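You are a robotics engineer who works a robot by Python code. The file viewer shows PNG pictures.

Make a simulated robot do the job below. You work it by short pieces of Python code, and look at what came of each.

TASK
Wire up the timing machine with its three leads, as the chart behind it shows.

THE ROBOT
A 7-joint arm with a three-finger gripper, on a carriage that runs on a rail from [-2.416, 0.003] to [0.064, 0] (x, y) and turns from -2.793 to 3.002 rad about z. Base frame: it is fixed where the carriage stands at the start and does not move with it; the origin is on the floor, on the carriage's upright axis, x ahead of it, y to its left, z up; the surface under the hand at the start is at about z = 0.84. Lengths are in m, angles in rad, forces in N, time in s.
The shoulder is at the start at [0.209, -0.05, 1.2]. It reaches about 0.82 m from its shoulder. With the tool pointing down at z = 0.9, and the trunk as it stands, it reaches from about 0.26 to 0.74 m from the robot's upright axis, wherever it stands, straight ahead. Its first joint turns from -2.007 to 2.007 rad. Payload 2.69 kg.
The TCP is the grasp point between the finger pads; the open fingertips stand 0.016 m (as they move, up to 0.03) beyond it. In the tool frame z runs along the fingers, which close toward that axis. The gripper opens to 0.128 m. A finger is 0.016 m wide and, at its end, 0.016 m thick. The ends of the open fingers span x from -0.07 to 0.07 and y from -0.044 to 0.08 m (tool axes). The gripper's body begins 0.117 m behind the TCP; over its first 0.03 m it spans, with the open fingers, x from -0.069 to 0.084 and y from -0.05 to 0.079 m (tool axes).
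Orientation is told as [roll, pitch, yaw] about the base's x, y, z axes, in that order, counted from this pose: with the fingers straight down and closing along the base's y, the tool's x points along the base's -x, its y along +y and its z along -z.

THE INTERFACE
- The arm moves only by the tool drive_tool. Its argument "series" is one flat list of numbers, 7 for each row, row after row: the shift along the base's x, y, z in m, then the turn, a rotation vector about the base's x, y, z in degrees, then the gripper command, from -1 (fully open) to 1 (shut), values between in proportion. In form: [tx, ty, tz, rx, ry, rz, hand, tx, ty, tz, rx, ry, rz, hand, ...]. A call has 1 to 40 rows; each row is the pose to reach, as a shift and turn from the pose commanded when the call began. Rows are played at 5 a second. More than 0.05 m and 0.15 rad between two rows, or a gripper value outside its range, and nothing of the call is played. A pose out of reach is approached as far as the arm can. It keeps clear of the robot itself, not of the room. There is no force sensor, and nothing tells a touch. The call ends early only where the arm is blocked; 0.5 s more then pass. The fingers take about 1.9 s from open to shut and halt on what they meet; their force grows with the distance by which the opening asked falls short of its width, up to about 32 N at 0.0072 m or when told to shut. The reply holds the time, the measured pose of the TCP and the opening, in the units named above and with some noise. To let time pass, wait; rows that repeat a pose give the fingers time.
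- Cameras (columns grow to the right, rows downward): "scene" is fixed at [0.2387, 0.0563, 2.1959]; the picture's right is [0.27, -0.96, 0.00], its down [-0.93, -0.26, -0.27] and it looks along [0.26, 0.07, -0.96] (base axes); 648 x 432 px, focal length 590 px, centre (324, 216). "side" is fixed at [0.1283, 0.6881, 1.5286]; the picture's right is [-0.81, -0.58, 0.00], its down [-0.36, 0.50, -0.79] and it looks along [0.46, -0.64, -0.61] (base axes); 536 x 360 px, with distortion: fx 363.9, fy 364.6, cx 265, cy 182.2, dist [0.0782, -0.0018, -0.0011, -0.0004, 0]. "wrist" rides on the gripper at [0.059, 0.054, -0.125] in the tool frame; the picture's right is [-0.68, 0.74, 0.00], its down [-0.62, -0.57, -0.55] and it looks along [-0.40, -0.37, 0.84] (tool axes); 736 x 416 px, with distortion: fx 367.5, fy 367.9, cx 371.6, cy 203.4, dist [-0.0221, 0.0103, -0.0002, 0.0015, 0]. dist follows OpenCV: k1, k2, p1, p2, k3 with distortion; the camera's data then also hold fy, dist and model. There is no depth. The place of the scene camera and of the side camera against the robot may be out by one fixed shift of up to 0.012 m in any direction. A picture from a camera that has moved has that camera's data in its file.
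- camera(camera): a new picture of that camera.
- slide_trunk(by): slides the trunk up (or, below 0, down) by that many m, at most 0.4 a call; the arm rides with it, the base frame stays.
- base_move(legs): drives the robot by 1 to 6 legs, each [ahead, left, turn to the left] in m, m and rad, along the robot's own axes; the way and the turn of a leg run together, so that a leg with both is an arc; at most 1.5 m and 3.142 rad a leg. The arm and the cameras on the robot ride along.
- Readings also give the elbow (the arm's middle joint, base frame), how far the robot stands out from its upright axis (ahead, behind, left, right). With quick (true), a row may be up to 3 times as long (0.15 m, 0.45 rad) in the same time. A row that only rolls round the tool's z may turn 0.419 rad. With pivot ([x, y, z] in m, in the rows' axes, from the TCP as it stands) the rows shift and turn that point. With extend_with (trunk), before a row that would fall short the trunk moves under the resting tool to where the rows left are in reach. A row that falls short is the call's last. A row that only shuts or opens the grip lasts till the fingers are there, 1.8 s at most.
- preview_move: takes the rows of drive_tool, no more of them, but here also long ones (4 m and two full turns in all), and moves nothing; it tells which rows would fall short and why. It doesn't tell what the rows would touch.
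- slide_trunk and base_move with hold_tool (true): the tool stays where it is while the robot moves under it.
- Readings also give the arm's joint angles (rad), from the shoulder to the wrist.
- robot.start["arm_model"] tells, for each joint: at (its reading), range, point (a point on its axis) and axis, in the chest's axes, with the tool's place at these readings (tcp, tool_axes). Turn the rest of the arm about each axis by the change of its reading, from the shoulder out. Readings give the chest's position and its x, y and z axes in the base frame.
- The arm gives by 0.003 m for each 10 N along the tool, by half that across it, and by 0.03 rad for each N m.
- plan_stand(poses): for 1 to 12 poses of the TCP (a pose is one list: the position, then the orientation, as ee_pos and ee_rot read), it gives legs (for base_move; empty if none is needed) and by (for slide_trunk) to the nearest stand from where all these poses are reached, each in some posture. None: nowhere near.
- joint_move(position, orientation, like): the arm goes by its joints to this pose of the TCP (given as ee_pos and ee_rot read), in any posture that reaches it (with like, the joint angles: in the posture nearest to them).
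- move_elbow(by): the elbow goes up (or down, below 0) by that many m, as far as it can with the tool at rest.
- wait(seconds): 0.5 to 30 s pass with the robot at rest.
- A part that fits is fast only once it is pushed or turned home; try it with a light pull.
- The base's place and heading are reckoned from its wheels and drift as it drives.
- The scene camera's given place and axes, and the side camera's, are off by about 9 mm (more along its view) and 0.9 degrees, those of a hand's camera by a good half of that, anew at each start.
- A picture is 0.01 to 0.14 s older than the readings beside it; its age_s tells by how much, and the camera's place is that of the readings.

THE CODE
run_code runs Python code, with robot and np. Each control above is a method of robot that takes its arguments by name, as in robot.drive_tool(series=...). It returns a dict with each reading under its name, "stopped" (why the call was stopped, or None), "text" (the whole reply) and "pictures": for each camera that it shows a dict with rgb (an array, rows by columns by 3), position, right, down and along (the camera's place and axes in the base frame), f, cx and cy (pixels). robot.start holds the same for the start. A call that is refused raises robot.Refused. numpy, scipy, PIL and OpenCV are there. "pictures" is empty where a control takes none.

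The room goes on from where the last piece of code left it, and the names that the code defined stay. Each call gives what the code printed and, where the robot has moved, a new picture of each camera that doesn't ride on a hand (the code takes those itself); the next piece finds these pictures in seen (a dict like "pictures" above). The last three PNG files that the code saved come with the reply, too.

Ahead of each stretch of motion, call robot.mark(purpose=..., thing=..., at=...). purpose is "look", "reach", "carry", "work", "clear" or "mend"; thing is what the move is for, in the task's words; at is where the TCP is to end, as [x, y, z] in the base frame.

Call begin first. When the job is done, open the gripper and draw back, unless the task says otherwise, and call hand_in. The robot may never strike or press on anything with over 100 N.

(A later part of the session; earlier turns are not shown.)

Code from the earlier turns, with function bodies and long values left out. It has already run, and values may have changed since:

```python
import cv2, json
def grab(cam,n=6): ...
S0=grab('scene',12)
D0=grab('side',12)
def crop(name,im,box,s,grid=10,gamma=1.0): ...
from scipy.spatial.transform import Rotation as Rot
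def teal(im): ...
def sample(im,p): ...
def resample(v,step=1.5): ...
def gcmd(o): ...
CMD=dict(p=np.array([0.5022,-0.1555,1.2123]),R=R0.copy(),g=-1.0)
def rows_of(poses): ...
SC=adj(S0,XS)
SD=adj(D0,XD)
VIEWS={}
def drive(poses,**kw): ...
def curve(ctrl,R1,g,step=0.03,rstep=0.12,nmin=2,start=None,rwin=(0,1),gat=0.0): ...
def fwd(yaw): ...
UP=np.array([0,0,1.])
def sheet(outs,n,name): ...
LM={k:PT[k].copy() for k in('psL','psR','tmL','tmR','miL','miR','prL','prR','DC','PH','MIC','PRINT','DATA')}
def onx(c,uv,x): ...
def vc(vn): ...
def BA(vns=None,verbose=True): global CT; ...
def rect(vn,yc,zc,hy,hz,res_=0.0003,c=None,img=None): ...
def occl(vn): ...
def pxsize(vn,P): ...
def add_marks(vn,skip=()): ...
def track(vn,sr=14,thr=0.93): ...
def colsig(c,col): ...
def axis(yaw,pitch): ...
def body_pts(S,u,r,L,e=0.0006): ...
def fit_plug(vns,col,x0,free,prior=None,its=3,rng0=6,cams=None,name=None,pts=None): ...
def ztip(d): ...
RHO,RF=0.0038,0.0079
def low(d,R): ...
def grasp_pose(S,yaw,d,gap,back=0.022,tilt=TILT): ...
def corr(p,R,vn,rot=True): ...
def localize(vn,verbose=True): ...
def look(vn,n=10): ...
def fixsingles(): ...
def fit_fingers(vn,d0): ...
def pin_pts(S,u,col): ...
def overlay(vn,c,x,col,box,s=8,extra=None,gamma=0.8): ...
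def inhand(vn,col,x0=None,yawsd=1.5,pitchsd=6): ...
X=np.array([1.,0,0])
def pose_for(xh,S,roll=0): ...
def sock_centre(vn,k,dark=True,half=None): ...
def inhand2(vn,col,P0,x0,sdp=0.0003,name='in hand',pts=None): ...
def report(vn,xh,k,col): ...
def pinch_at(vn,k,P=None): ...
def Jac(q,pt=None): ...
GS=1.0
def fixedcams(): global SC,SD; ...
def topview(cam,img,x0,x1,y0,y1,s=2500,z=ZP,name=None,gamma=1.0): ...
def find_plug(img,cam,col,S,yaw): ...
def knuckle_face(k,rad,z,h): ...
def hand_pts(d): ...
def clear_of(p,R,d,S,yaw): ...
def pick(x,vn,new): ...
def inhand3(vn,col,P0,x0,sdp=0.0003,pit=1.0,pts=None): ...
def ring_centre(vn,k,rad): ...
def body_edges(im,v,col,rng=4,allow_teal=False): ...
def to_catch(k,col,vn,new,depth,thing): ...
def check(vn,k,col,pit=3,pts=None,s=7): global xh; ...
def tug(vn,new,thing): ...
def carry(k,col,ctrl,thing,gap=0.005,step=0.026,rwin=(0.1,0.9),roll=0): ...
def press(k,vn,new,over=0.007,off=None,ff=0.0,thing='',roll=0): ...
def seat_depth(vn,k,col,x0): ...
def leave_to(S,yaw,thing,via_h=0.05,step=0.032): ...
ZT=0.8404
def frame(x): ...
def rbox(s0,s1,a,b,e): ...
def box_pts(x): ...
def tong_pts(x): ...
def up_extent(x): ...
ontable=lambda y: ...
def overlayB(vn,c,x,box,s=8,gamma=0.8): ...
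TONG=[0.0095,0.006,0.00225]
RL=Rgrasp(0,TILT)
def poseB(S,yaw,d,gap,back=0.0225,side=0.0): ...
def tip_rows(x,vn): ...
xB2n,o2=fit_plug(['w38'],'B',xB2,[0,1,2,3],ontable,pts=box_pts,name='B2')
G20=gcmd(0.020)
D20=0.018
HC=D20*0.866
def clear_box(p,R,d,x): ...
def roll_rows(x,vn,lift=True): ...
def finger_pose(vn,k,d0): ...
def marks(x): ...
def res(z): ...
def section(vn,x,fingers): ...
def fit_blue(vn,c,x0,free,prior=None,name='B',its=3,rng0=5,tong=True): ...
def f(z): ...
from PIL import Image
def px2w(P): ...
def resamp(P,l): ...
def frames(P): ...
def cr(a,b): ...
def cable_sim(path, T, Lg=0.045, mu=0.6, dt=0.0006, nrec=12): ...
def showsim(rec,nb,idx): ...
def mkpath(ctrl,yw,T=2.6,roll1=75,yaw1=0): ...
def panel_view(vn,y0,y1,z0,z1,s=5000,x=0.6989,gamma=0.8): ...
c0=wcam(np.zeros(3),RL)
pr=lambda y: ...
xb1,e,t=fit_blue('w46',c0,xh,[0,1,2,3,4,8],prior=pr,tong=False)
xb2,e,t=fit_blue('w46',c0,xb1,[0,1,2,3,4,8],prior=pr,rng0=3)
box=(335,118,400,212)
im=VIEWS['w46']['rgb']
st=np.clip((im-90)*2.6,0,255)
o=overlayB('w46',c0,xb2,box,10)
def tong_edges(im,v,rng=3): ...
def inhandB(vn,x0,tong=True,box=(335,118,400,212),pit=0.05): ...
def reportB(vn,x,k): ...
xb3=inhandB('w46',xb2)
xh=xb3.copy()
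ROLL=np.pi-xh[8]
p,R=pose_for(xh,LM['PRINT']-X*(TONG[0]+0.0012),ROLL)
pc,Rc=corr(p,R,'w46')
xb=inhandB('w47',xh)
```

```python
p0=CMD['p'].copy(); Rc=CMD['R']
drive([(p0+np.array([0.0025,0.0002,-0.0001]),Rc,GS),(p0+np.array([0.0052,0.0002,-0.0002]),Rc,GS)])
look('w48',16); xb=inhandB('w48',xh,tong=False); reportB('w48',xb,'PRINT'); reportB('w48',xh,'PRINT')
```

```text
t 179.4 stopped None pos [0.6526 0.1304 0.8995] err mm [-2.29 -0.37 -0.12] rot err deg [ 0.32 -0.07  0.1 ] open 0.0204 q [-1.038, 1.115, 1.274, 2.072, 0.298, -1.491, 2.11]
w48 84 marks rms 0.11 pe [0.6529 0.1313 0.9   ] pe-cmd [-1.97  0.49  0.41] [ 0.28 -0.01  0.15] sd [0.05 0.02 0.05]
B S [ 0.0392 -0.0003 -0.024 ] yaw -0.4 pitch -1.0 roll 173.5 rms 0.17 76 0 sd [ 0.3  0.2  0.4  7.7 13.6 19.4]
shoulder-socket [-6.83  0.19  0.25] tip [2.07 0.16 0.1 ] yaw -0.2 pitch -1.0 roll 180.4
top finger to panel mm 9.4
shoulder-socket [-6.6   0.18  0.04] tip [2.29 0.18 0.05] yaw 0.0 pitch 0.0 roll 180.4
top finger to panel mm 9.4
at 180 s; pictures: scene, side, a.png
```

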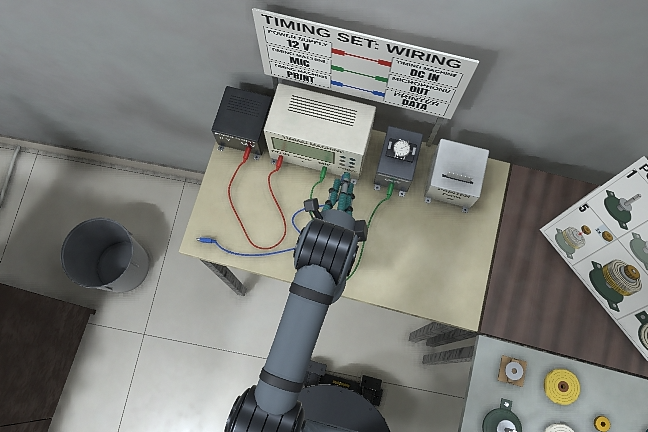

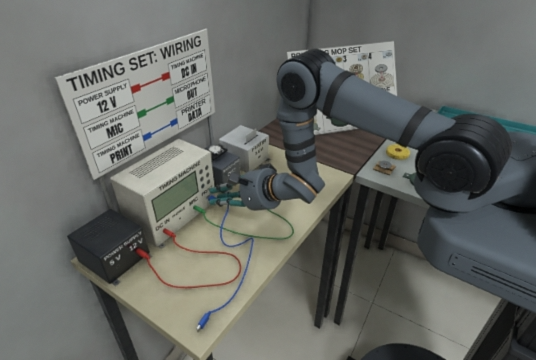

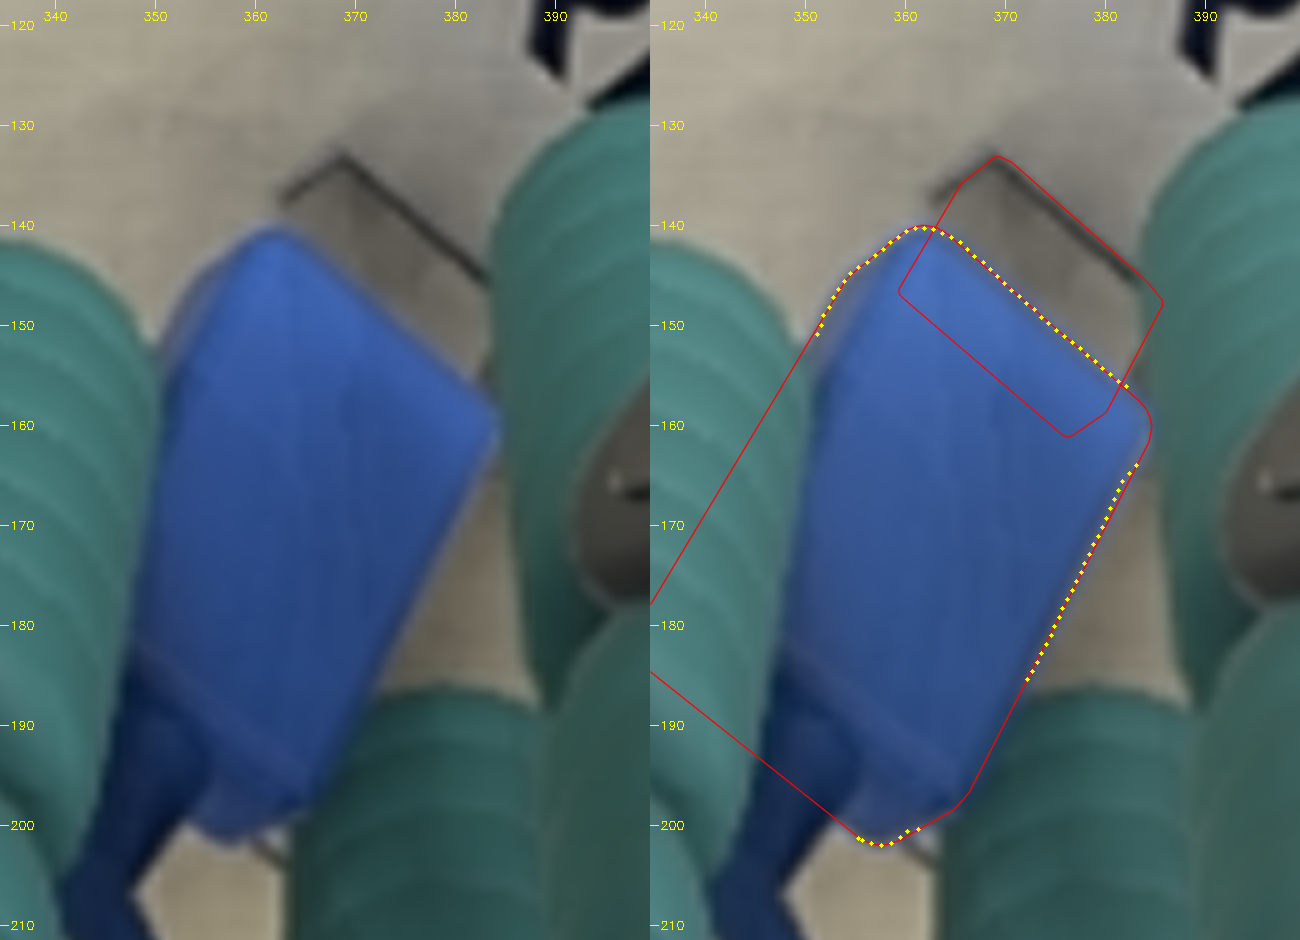

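```python
press('PRINT','w48','w49',over=0.0075,off=[0,0.0005,0.0004],thing='blue plug into PRINT',roll=ROLL)
xb=inhandB('w49',xh,tong=False); reportB('w49',xb,'PRINT'); reportB('w49',xh,'PRINT')
```

```text
press [12.2 -0.   0.2] [ 0.    0.04 -0.02]
t 181.7 stopped None pos [0.6604 0.1304 0.9001] err mm [-6.65 -0.35  0.26] rot err deg [-0.08  0.4  -0.05] open 0.0204 q [-1.019, 1.086, 1.264, 2.053, 0.293, -1.436, 2.091]
w49 82 marks rms 0.11 pe [0.6599 0.1315 0.9003] pe-cmd [-7.1   0.71  0.51] [-0.07  0.56  0.06] sd [0.05 0.02 0.04]
B S [ 0.0393 -0.0003 -0.024 ] yaw -0.3 pitch -0.9 roll 174.1 rms 0.25 75 0 sd [ 0.4  0.2  0.5  9.7 15.4 20.6]
shoulder-socket [0.02 0.11 0.1 ] tip [ 8.91  0.07 -0.13] yaw -0.3 pitch -1.5 roll 180.7
top finger to panel mm 2.3
shoulder-socket [ 0.16  0.15 -0.08] tip [ 9.06  0.14 -0.17] yaw -0.1 pitch -0.6 roll 180.0
top finger to panel mm 2.3
at 182 s; pictures: scene, side, a.png
```

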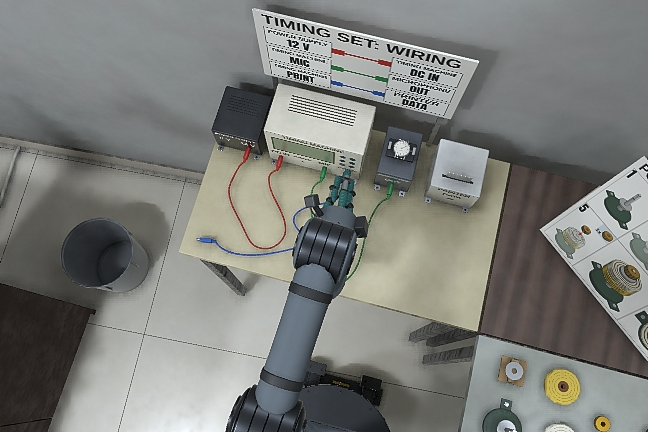

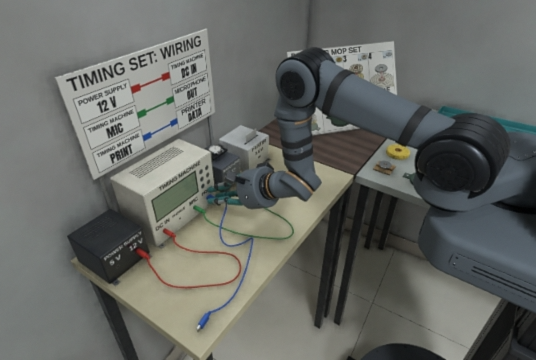

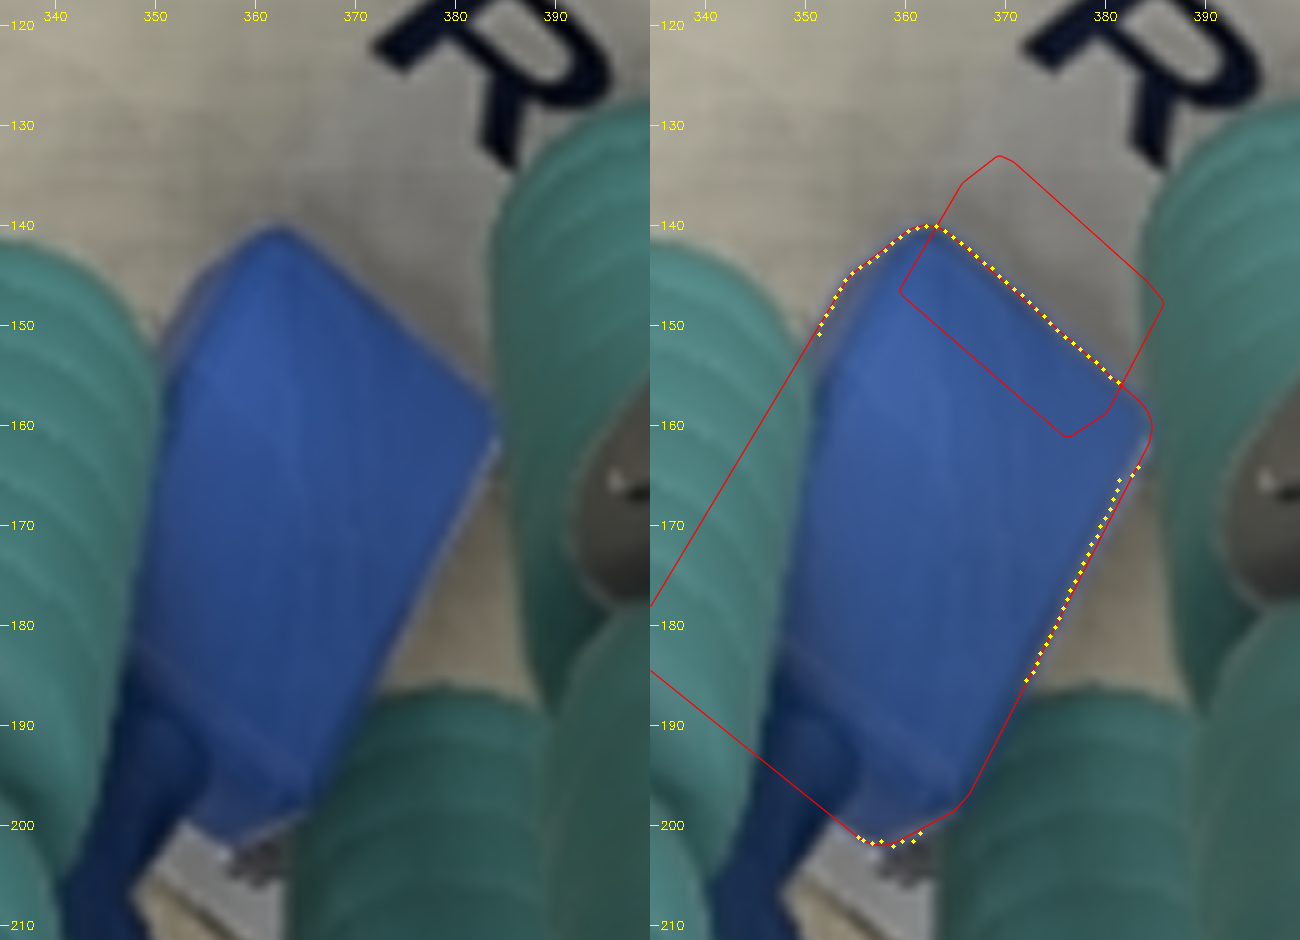

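```python
drive([(CMD['p']+X*0.0022,CMD['R'],GS)]); look('w50')
xb=inhandB('w50',xh,tong=False); reportB('w50',xb,'PRINT'); reportB('w50',xh,'PRINT')
```

```text
t 184.7 stopped None pos [0.6605 0.1304 0.9001] err mm [-8.75 -0.35  0.26] rot err deg [-0.2   0.74 -0.06] open 0.0204 q [-1.018, 1.08, 1.262, 2.049, 0.291, -1.426, 2.089]
w50 81 marks rms 0.11 pe [0.6601 0.1315 0.9003] pe-cmd [-9.11  0.79  0.49] [-0.04  0.78  0.07] sd [0.05 0.02 0.04]
B S [ 0.0393 -0.0004 -0.024 ] yaw -0.6 pitch -0.5 roll 174.1 rms 0.25 76 0 sd [ 0.4  0.2  0.4  9.5 15.1 20.8]
shoulder-socket [ 0.2   0.08 -0.08] tip [ 9.09 -0.02 -0.29] yaw -0.6 pitch -1.4 roll 180.6
top finger to panel mm 2.1
shoulder-socket [ 0.25  0.24 -0.25] tip [ 9.15  0.23 -0.37] yaw -0.1 pitch -0.8 roll 180.0
top finger to panel mm 2.1
at 185 s; pictures: scene, side, a.png
```

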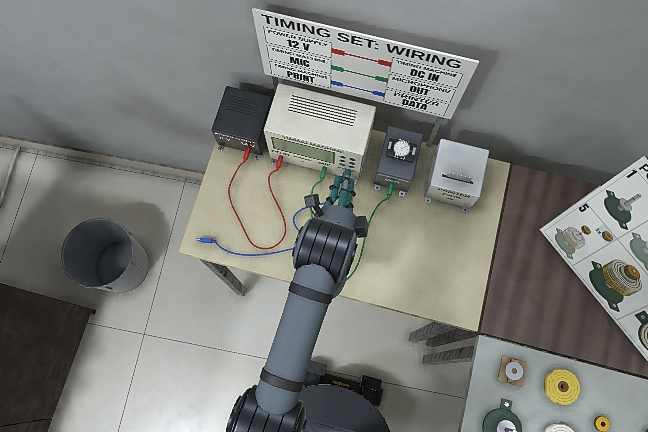

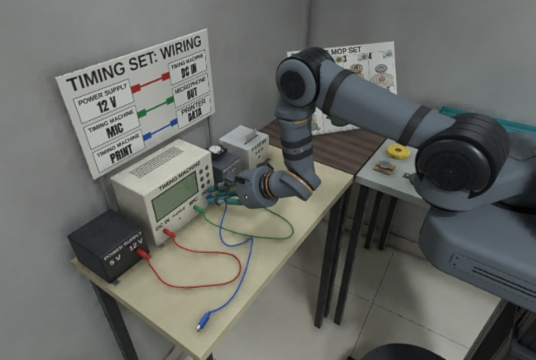

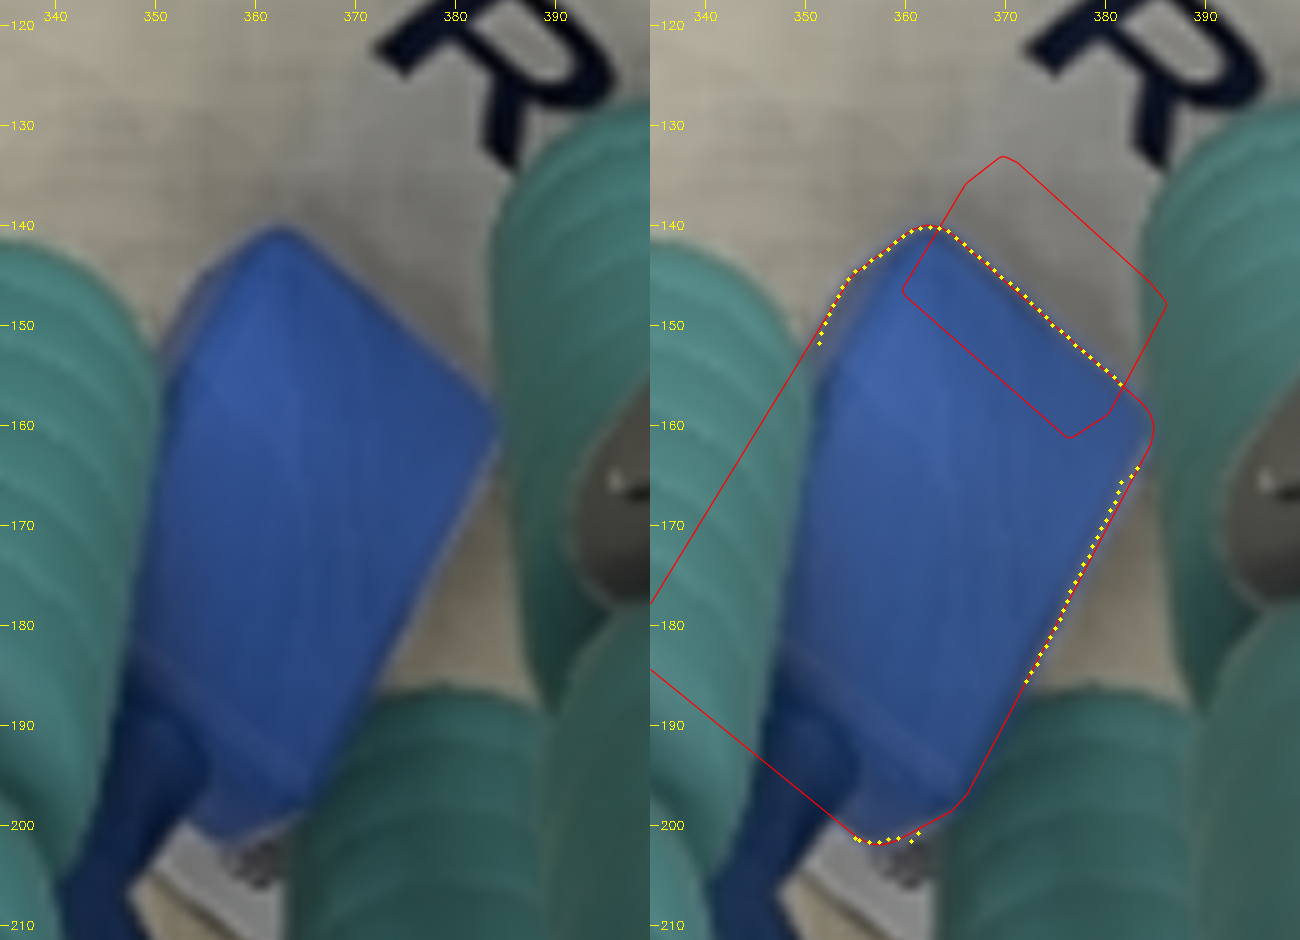

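```python
tug('w50','w51','blue plug in PRINT, light pull')
xb=inhandB('w51',xh,tong=False); reportB('w51',xb,'PRINT'); reportB('w51',xh,'PRINT')
sc=grab('scene',12); sd=grab('side',12)
S2,y2=find_plug(sc['rgb'],SC,'B',xB2n[:3],98.5); S2d,y2d=find_plug(sd['rgb'],SD,'B',xB2n[:3],98.5)
print('start:'); find_plug(S0['rgb'],SC,'B',xB2n[:3],98.5); find_plug(D0['rgb'],SD,'B',xB2n[:3],98.5); print(xB2n)
sheet([topview(SC,sc['rgb'],0.40,0.72,0.05,0.48,2400,z=ZT+0.004),topview(SD,sd['rgb'],0.40,0.72,0.05,0.48,2400,z=ZT+0.004)],1,'b.png')
```

```text
t 186.1 stopped None pos [0.6597 0.1304 0.8984] err mm [ 1.37 -0.9  -1.68] rot err deg [-0.14  0.   -0.03] open 0.0204 q [-1.03, 1.101, 1.271, 2.056, 0.298, -1.464, 2.1]
w51 81 marks rms 0.11 pe [0.6597 0.1315 0.8997] pe-cmd [ 1.4   0.2  -0.38] [-0.05 -0.1   0.14] sd [0.05 0.02 0.04]
B S [ 0.0393 -0.0004 -0.0239] yaw -0.6 pitch -0.3 roll 174.0 rms 0.24 75 0 sd [ 0.4  0.2  0.4  8.7 15.7 20.1]
shoulder-socket [ 0.16  0.1  -0.02] tip [ 9.05  0.01 -0.07] yaw -0.6 pitch -0.3 roll 180.5
top finger to panel mm 2.6
shoulder-socket [ 0.22  0.25 -0.27] tip [ 9.12  0.25 -0.26] yaw -0.0 pitch 0.1 roll 180.0
top finger to panel mm 2.6
B S [459.8 426.8] yaw 97.6 corr 0.97
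B S [461.  424.1] yaw 99.8 corr 0.97
start:
B S [459.9 426.9] yaw 97.4 corr 0.97
B S [460.9 424.1] yaw 100.1 corr 0.97
[0.4593 0.4278 0.8484 1.7194 0.     0.008  0.028  0.0044 1.5708]
at 190 s; pictures: scene, side, a.png, b.png
```

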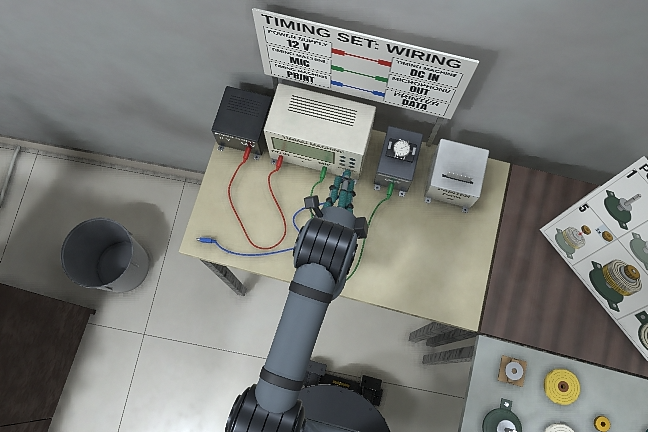

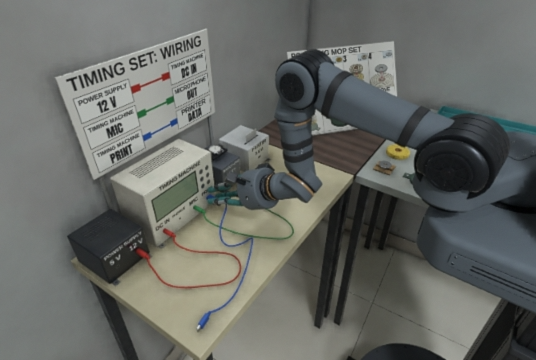

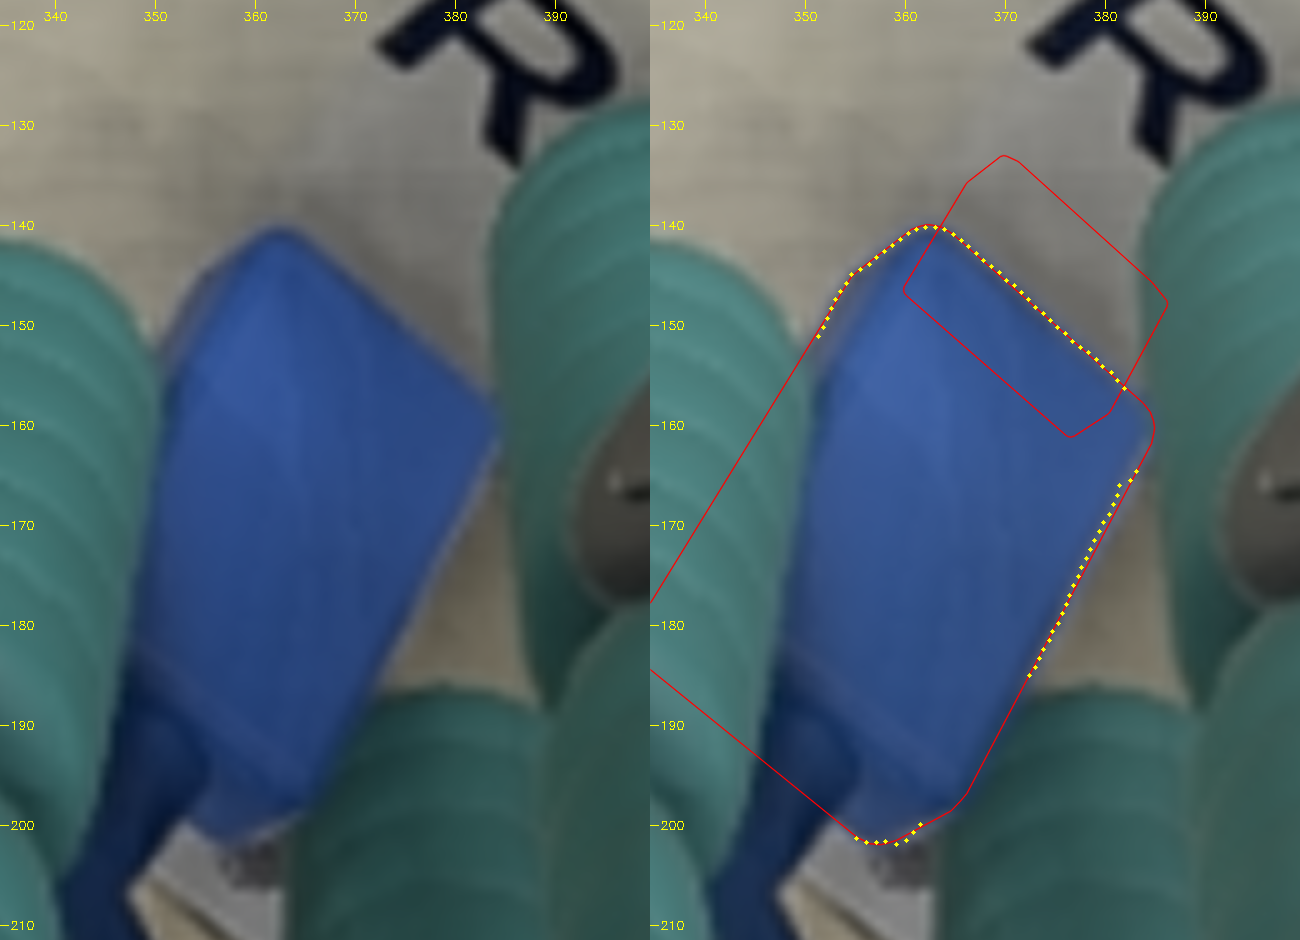

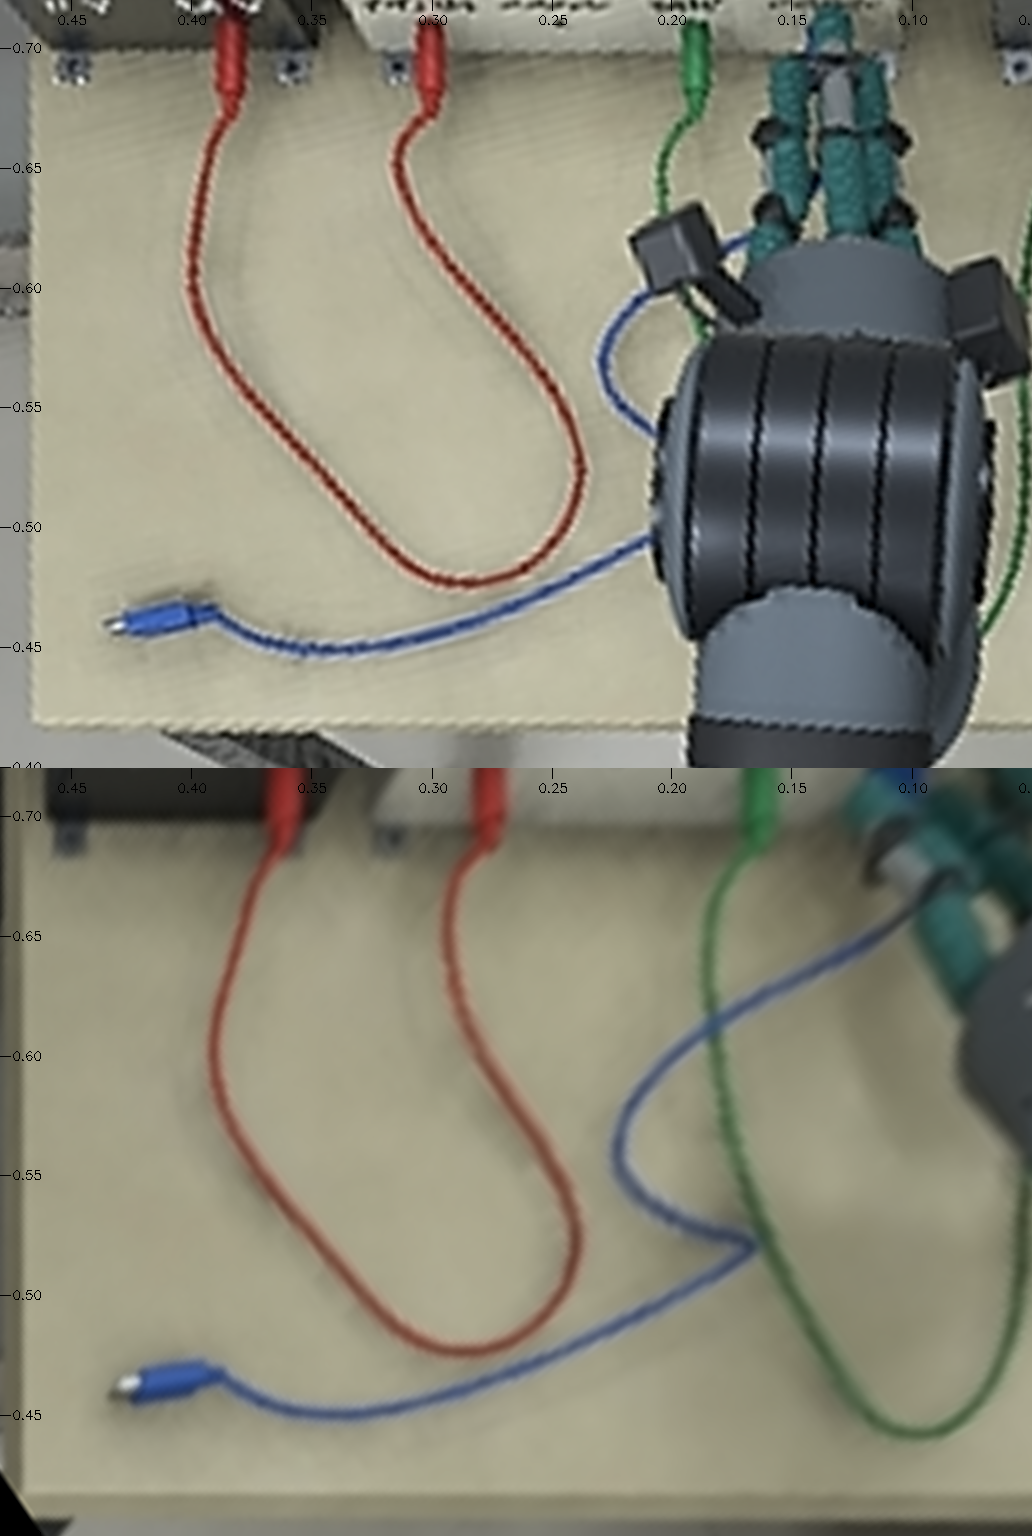

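```python
ks=[k for k in VIEWS if k[0]=='w' and k[1:].isdigit() and 34<=int(k[1:])<=44]
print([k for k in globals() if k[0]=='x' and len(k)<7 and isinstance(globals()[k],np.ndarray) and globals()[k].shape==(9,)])
for k in globals().copy():
    g=globals()[k]
    if k[0]=='x' and len(k)<7 and isinstance(g,np.ndarray) and g.shape==(9,): print(k,np.round(g[:3]*1e3,1),np.round(np.degrees(g[[3,4,8]]),1))
for k in ks:
    v=VIEWS[k]; Rh=v['Re']@RL.T; d=v['read']['opening']/2+RF
    print(k,'pe',np.round(v['pe']*1e3,1),'cmd',np.round(v['cmd'][0]*1e3,1),'yaw %.1f'%np.degrees(np.arctan2(Rh[1,0],Rh[0,0])),'open',v['read']['opening'],'tip h %.1f'%((v['pe'][2]-low(d,v['Re'])-ZT)*1e3),'cmd h %.1f'%((v['cmd'][0][2]-low(d,v['cmd'][1])-ZT)*1e3))
outs=[]
for k in ks:
    o=crop(None,VIEWS[k]['rgb'],(270,90,450,270),2.6,grid=0); cv2.putText(o,k,(5,20),0,0.7,(255,0,0),2); outs.append(o)
sheet(outs,4,'a.png')
```

```text
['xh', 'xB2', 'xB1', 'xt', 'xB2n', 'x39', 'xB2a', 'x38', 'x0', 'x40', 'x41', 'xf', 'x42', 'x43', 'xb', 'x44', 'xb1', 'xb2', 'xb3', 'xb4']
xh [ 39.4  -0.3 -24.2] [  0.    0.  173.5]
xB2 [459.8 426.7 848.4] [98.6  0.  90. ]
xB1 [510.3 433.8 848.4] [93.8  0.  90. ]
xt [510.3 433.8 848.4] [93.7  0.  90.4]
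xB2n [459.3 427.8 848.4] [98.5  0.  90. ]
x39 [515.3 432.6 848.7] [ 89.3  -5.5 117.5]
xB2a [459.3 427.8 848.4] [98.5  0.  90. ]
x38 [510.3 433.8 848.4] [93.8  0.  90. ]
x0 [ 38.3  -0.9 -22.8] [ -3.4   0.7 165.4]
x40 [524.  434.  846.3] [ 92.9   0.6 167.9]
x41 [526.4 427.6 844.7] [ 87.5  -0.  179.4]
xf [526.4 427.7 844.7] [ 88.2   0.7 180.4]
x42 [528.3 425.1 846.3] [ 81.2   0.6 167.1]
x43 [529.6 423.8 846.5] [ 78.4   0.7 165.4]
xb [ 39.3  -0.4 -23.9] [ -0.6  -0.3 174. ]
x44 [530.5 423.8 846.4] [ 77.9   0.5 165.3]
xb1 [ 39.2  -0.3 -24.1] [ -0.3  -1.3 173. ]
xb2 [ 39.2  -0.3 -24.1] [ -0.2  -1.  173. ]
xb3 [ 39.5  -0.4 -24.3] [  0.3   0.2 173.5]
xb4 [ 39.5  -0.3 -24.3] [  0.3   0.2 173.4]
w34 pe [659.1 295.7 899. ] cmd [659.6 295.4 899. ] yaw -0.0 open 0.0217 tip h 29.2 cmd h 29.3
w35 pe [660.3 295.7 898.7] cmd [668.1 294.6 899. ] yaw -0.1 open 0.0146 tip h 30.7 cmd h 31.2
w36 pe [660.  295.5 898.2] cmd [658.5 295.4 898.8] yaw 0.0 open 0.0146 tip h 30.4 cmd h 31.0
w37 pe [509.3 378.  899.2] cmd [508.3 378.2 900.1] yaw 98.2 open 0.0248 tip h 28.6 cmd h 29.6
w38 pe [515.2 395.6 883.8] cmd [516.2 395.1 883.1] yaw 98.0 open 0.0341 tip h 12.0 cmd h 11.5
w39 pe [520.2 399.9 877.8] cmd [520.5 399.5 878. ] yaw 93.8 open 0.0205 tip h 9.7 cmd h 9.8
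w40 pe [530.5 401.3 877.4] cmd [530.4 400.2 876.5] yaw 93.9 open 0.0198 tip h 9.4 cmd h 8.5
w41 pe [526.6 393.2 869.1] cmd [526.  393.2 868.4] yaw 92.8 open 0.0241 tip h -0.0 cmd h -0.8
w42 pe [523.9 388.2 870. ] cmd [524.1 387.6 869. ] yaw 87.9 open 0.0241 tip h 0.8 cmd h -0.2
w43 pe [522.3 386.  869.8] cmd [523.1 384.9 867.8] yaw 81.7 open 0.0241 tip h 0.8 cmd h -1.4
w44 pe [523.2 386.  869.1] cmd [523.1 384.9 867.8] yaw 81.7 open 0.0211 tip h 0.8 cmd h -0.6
at 190 s; pictures: a.png
```

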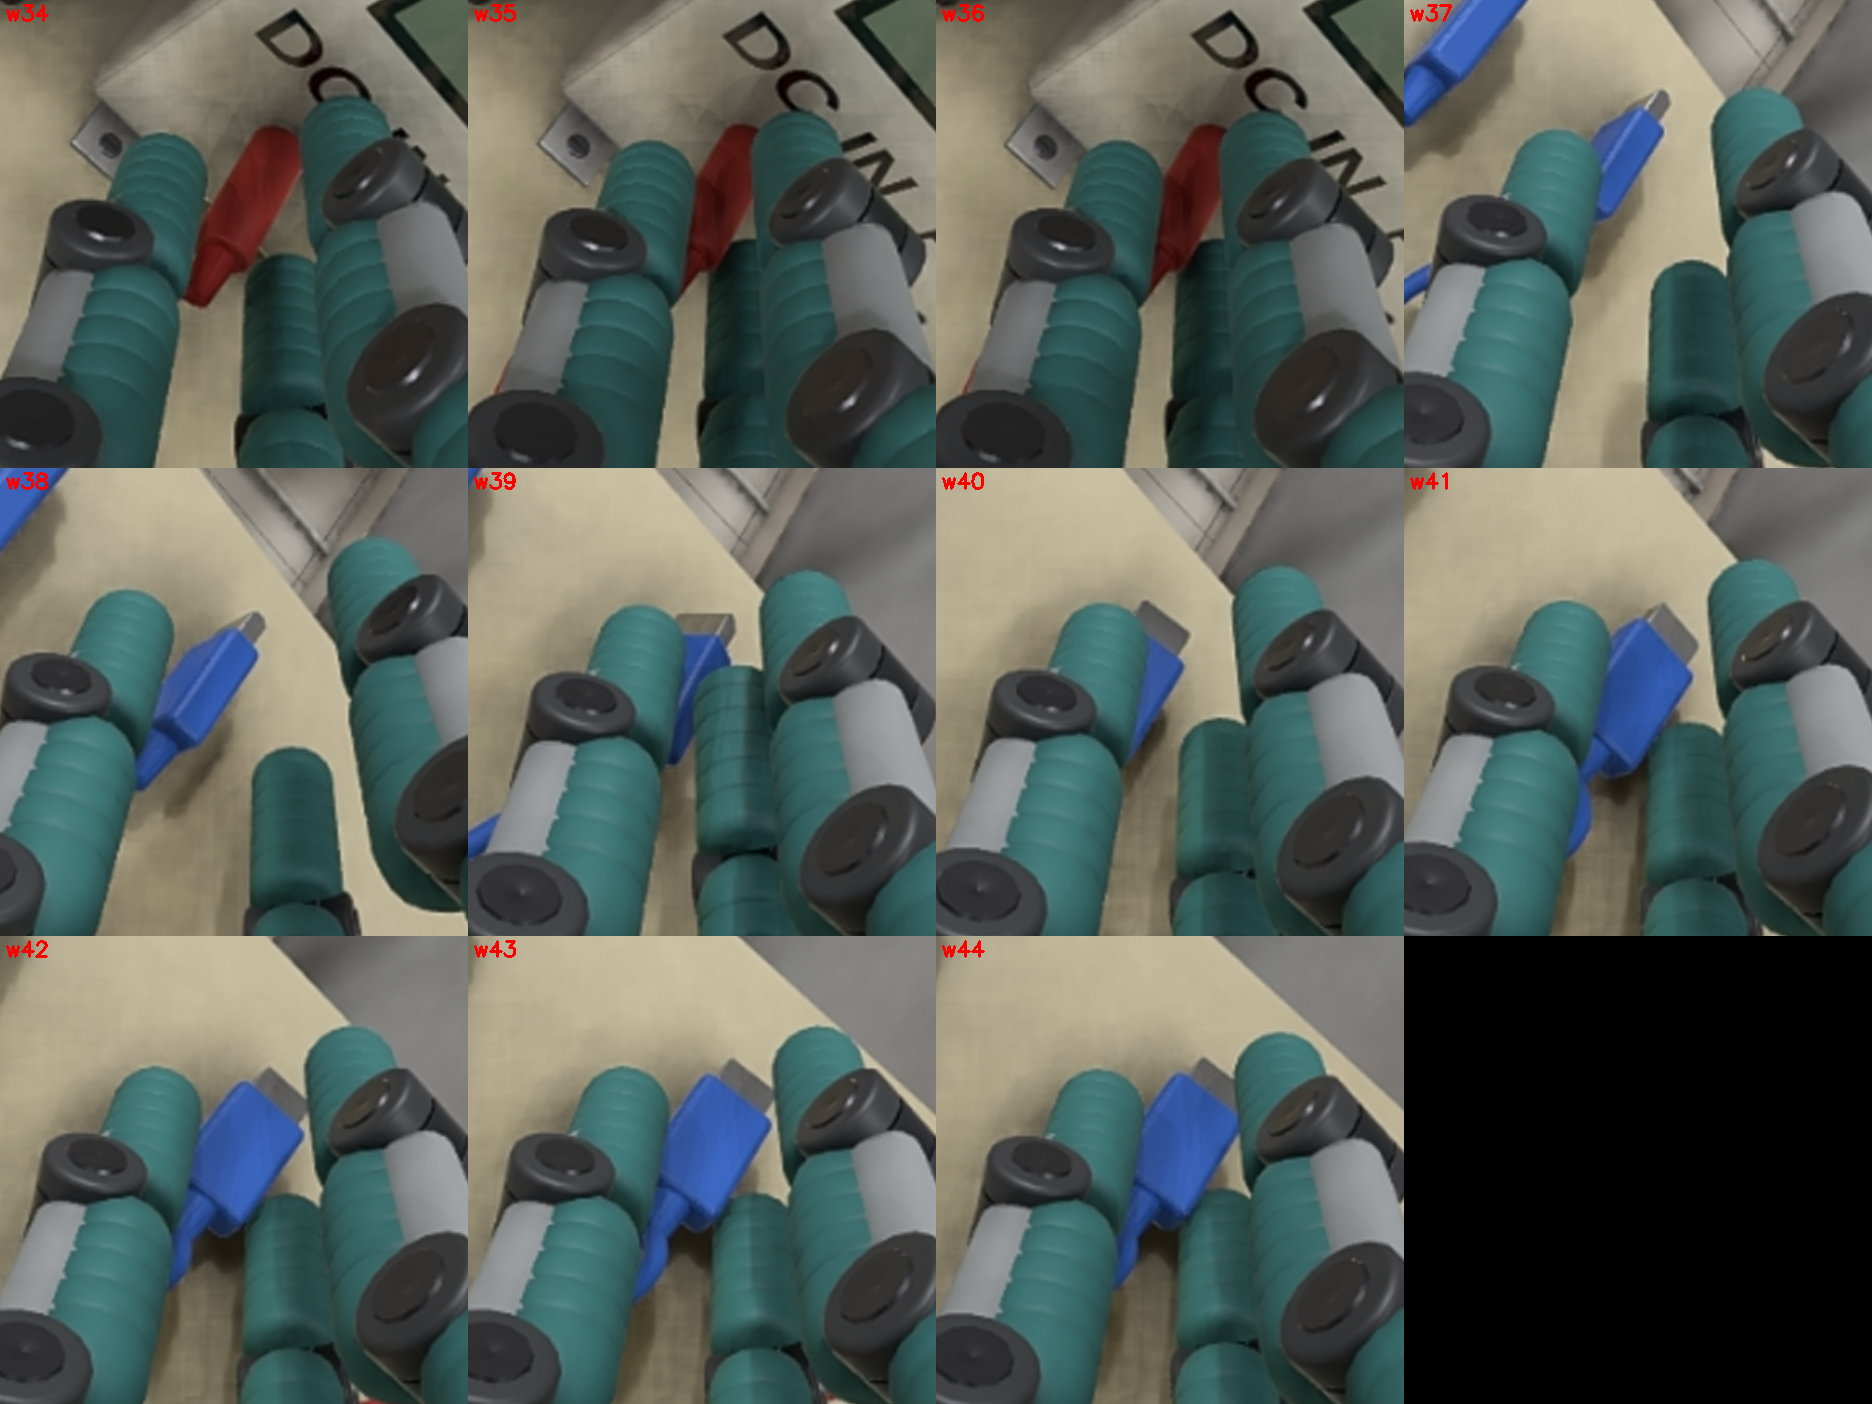

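```python
xs=xB2n.copy(); YS=np.degrees(xs[3]); BK=0.021
PB=lambda r,h,bk=BK,d=D20:poseB(xs[:3],YS,d,h*1e-3,bk,-(r*1e-3-HC))
pl,Rg=PB(1.5,25,BK+0.004); G25=gcmd(0.0252)
p0=CMD['p']+X*0.0006; R0_=CMD['R']
rowsL=curve([p0+[-0.05,0,0.05],np.array([0.55,0.20,0.99]),pl-0.05*fwd(YS)+0.06*UP,pl],Rg,G20,step=0.032,rwin=(0.13,0.92),start=(p0,R0_,G25),gat=0.35)
t=robot.preview_move(series=rows_of([(p0,R0_,G25)]+rowsL))['text']; print(len(rowsL),t)
for p,R,g in rowsL:
    H=p+hand_pts(0.0205)@R.T; print(np.round(p,3),'low %.3f'%H[:,2].min(),'front %.3f'%H[:,0].max(),round(g,2))
t=robot.preview_move(series=rows_of([(pl,Rg,G20),(*PB(33,8.5),G20),(*PB(28,0),G20)]))['text']; print(t)
```

```text
23 every row is in reach
[0.654 0.132 0.905] low 0.874 front 0.692 0.61
[0.648 0.133 0.911] low 0.880 front 0.686 0.61
[0.64  0.135 0.918] low 0.887 front 0.678 0.61
[0.63  0.139 0.926] low 0.895 front 0.668 0.61
[0.619 0.146 0.934] low 0.903 front 0.657 0.61
[0.607 0.155 0.942] low 0.911 front 0.644 0.61
[0.594 0.166 0.948] low 0.918 front 0.631 0.61
[0.58  0.179 0.953] low 0.923 front 0.616 0.61
[0.566 0.194 0.957] low 0.927 front 0.601 0.69
[0.553 0.211 0.959] low 0.929 front 0.586 0.69
[0.539 0.228 0.959] low 0.929 front 0.570 0.69
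[0.526 0.246 0.958] low 0.928 front 0.557 0.69
[0.514 0.264 0.955] low 0.926 front 0.545 0.69
[0.502 0.281 0.951] low 0.922 front 0.533 0.69
[0.491 0.298 0.946] low 0.917 front 0.521 0.69
[0.482 0.315 0.94 ] low 0.911 front 0.511 0.69
[0.474 0.33  0.934] low 0.905 front 0.504 0.69
[0.467 0.343 0.926] low 0.897 front 0.499 0.69
[0.461 0.355 0.919] low 0.890 front 0.495 0.69
[0.457 0.365 0.911] low 0.882 front 0.492 0.69
[0.454 0.373 0.904] low 0.875 front 0.490 0.69
[0.452 0.379 0.898] low 0.869 front 0.488 0.69
[0.452 0.384 0.893] low 0.864 front 0.487 0.69
every row is in reach
at 192 s; pictures: scene, side
```

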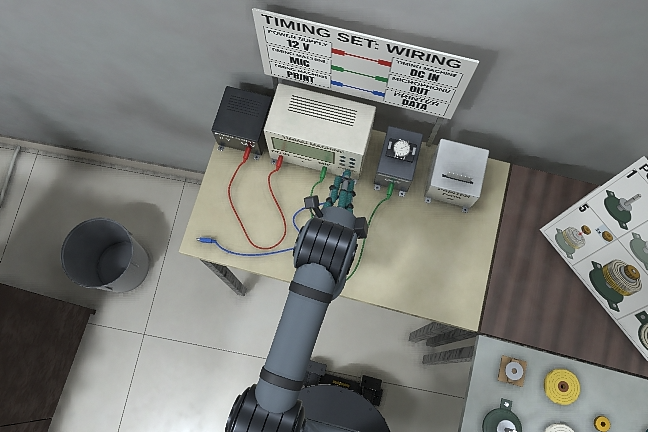

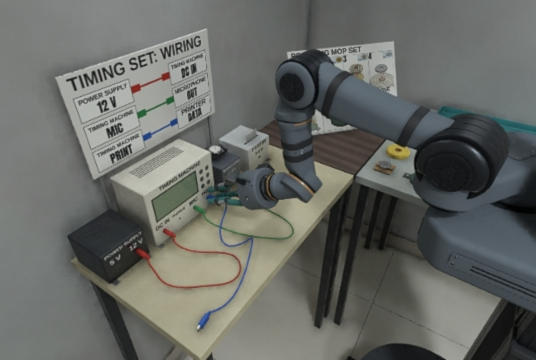

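```python
robot.mark(purpose='clear',thing='blue plug in PRINT',at=[float(a) for a in p0])
drive([(p0,R0_,G25)])
robot.mark(purpose='reach',thing='blue lead, second plug',at=[float(a) for a in PB(1.5,15)[0]])
drive(rowsL); look('w52')
x52,e,t=fit_blue('w52',vc('w52'),xs,[0,1,2,3],prior=lambda y:np.r_[ontable(y)],rng0=4)
Image.fromarray(np.clip(VIEWS['w52']['rgb'],0,255).astype(np.uint8)).resize((1472,832),Image.LANCZOS).save('a.png')
Image.fromarray(overlayB('w52',vc('w52'),x52,(320,120,430,250),7)).save('b.png')
```

```text
t 193.1 stopped None pos [0.6589 0.1309 0.9014] err mm [-0.03 -0.4   1.32] rot err deg [-0.03 -0.22  0.05] open 0.0252 q [-1.031, 1.103, 1.271, 2.056, 0.3, -1.468, 2.1]
t 198.1 stopped None pos [0.4518 0.3833 0.894 ] err mm [ 0.19 -0.63  0.89] rot err deg [ 0.08  0.19 -0.09] open 0.0201 q [-0.757, 0.646, 1.274, 1.888, -1.253, -1.232, 1.89]
w52 0 marks rms 0.00 pe [0.4517 0.384  0.8937] pe-cmd [0.1  0.04 0.63] [ 0.05  0.17 -0.12] sd [0.51 0.64 0.52]
B S [0.46   0.4272 0.8484] yaw 97.9 pitch 0.0 roll 90.0 rms 0.32 50 22 sd [0.1 0.1 0.  4.7]
at 198 s; pictures: scene, side, a.png, b.png
```

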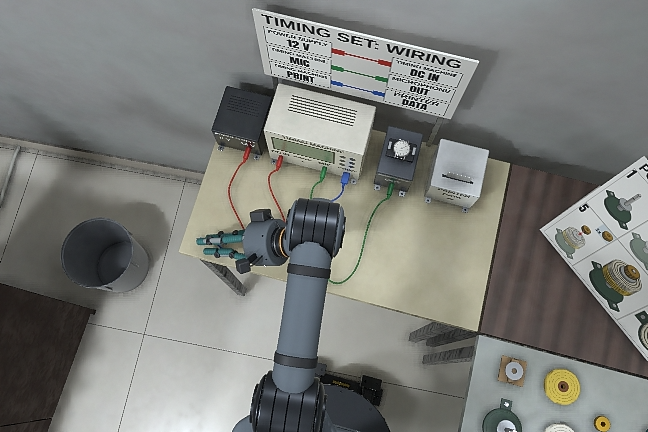

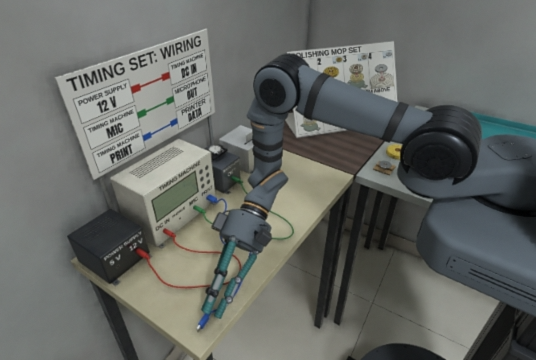

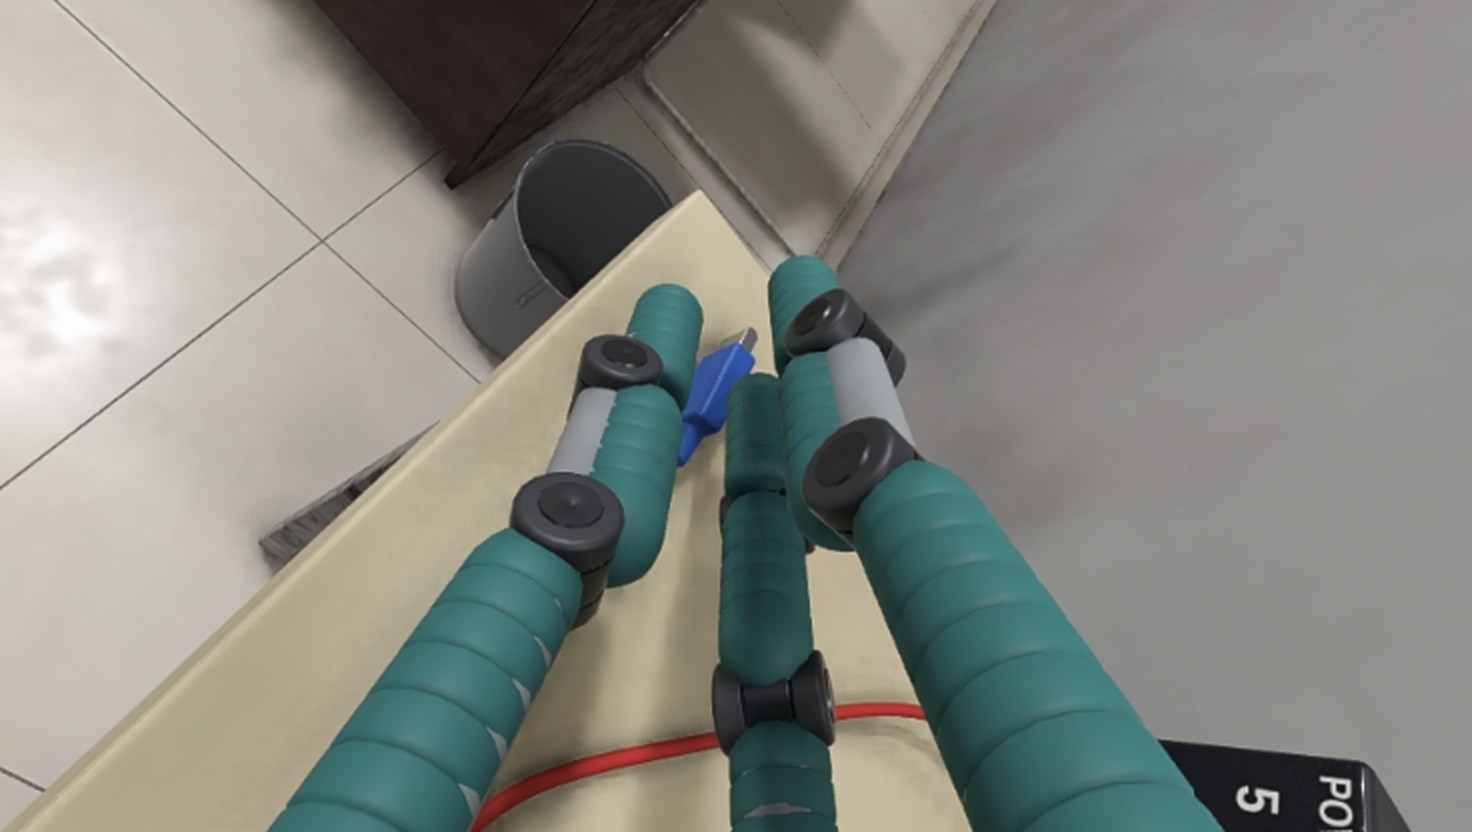

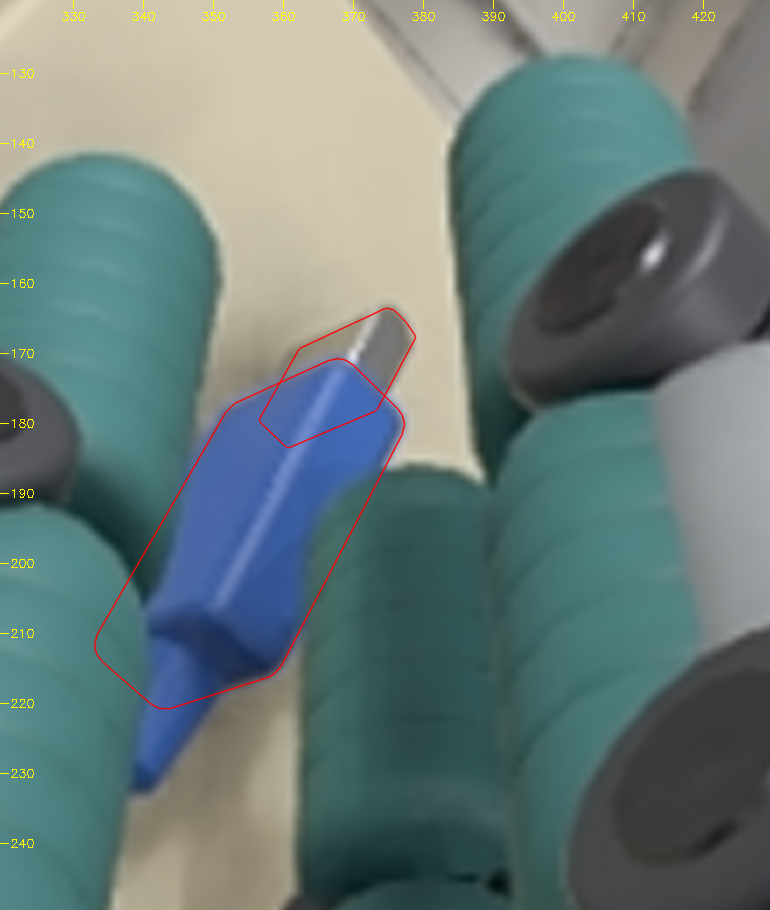

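```python
xs=x52.copy(); YS=98.2
PC=lambda r,h,bk=BK:corr(*PB(r,h,bk),'w52')
Rc=PC(1.5,19.5)[1]
rows=[(PC(1.5,22.5,BK+0.0015)[0],Rc,G20)]+[(PC(r,h)[0],Rc,G20) for r,h in((1.5,19.5),(1.5,17),(1.5,14.9),(5,14.9),(9.5,15.0),(14.5,14.7),(19,12.7),(22.5,10.4),(26,9.8),(29.5,9.4),(32.6,9.2))]
robot.mark(purpose='work',thing='roll the second blue plug flat',at=[float(a) for a in rows[-1][0]])
drive(rows); look('w53')
Image.fromarray(crop(None,VIEWS['w53']['rgb'],(290,100,440,250),6)).save('a.png')
```

```text
t 200.9 stopped None pos [0.4806 0.3915 0.8761] err mm [-1.63 -0.19 -0.58] rot err deg [-0.06  0.04 -0.01] open 0.0201 q [-0.707, 0.559, 1.34, 1.723, -1.276, -1.229, 2.0]
w53 0 marks rms 0.00 pe [0.4811 0.3928 0.8762] pe-cmd [-1.16  1.09 -0.46] [-0.17  0.11  0.04] sd [0.58 0.99 0.51]
at 201 s; pictures: scene, side, a.png
```

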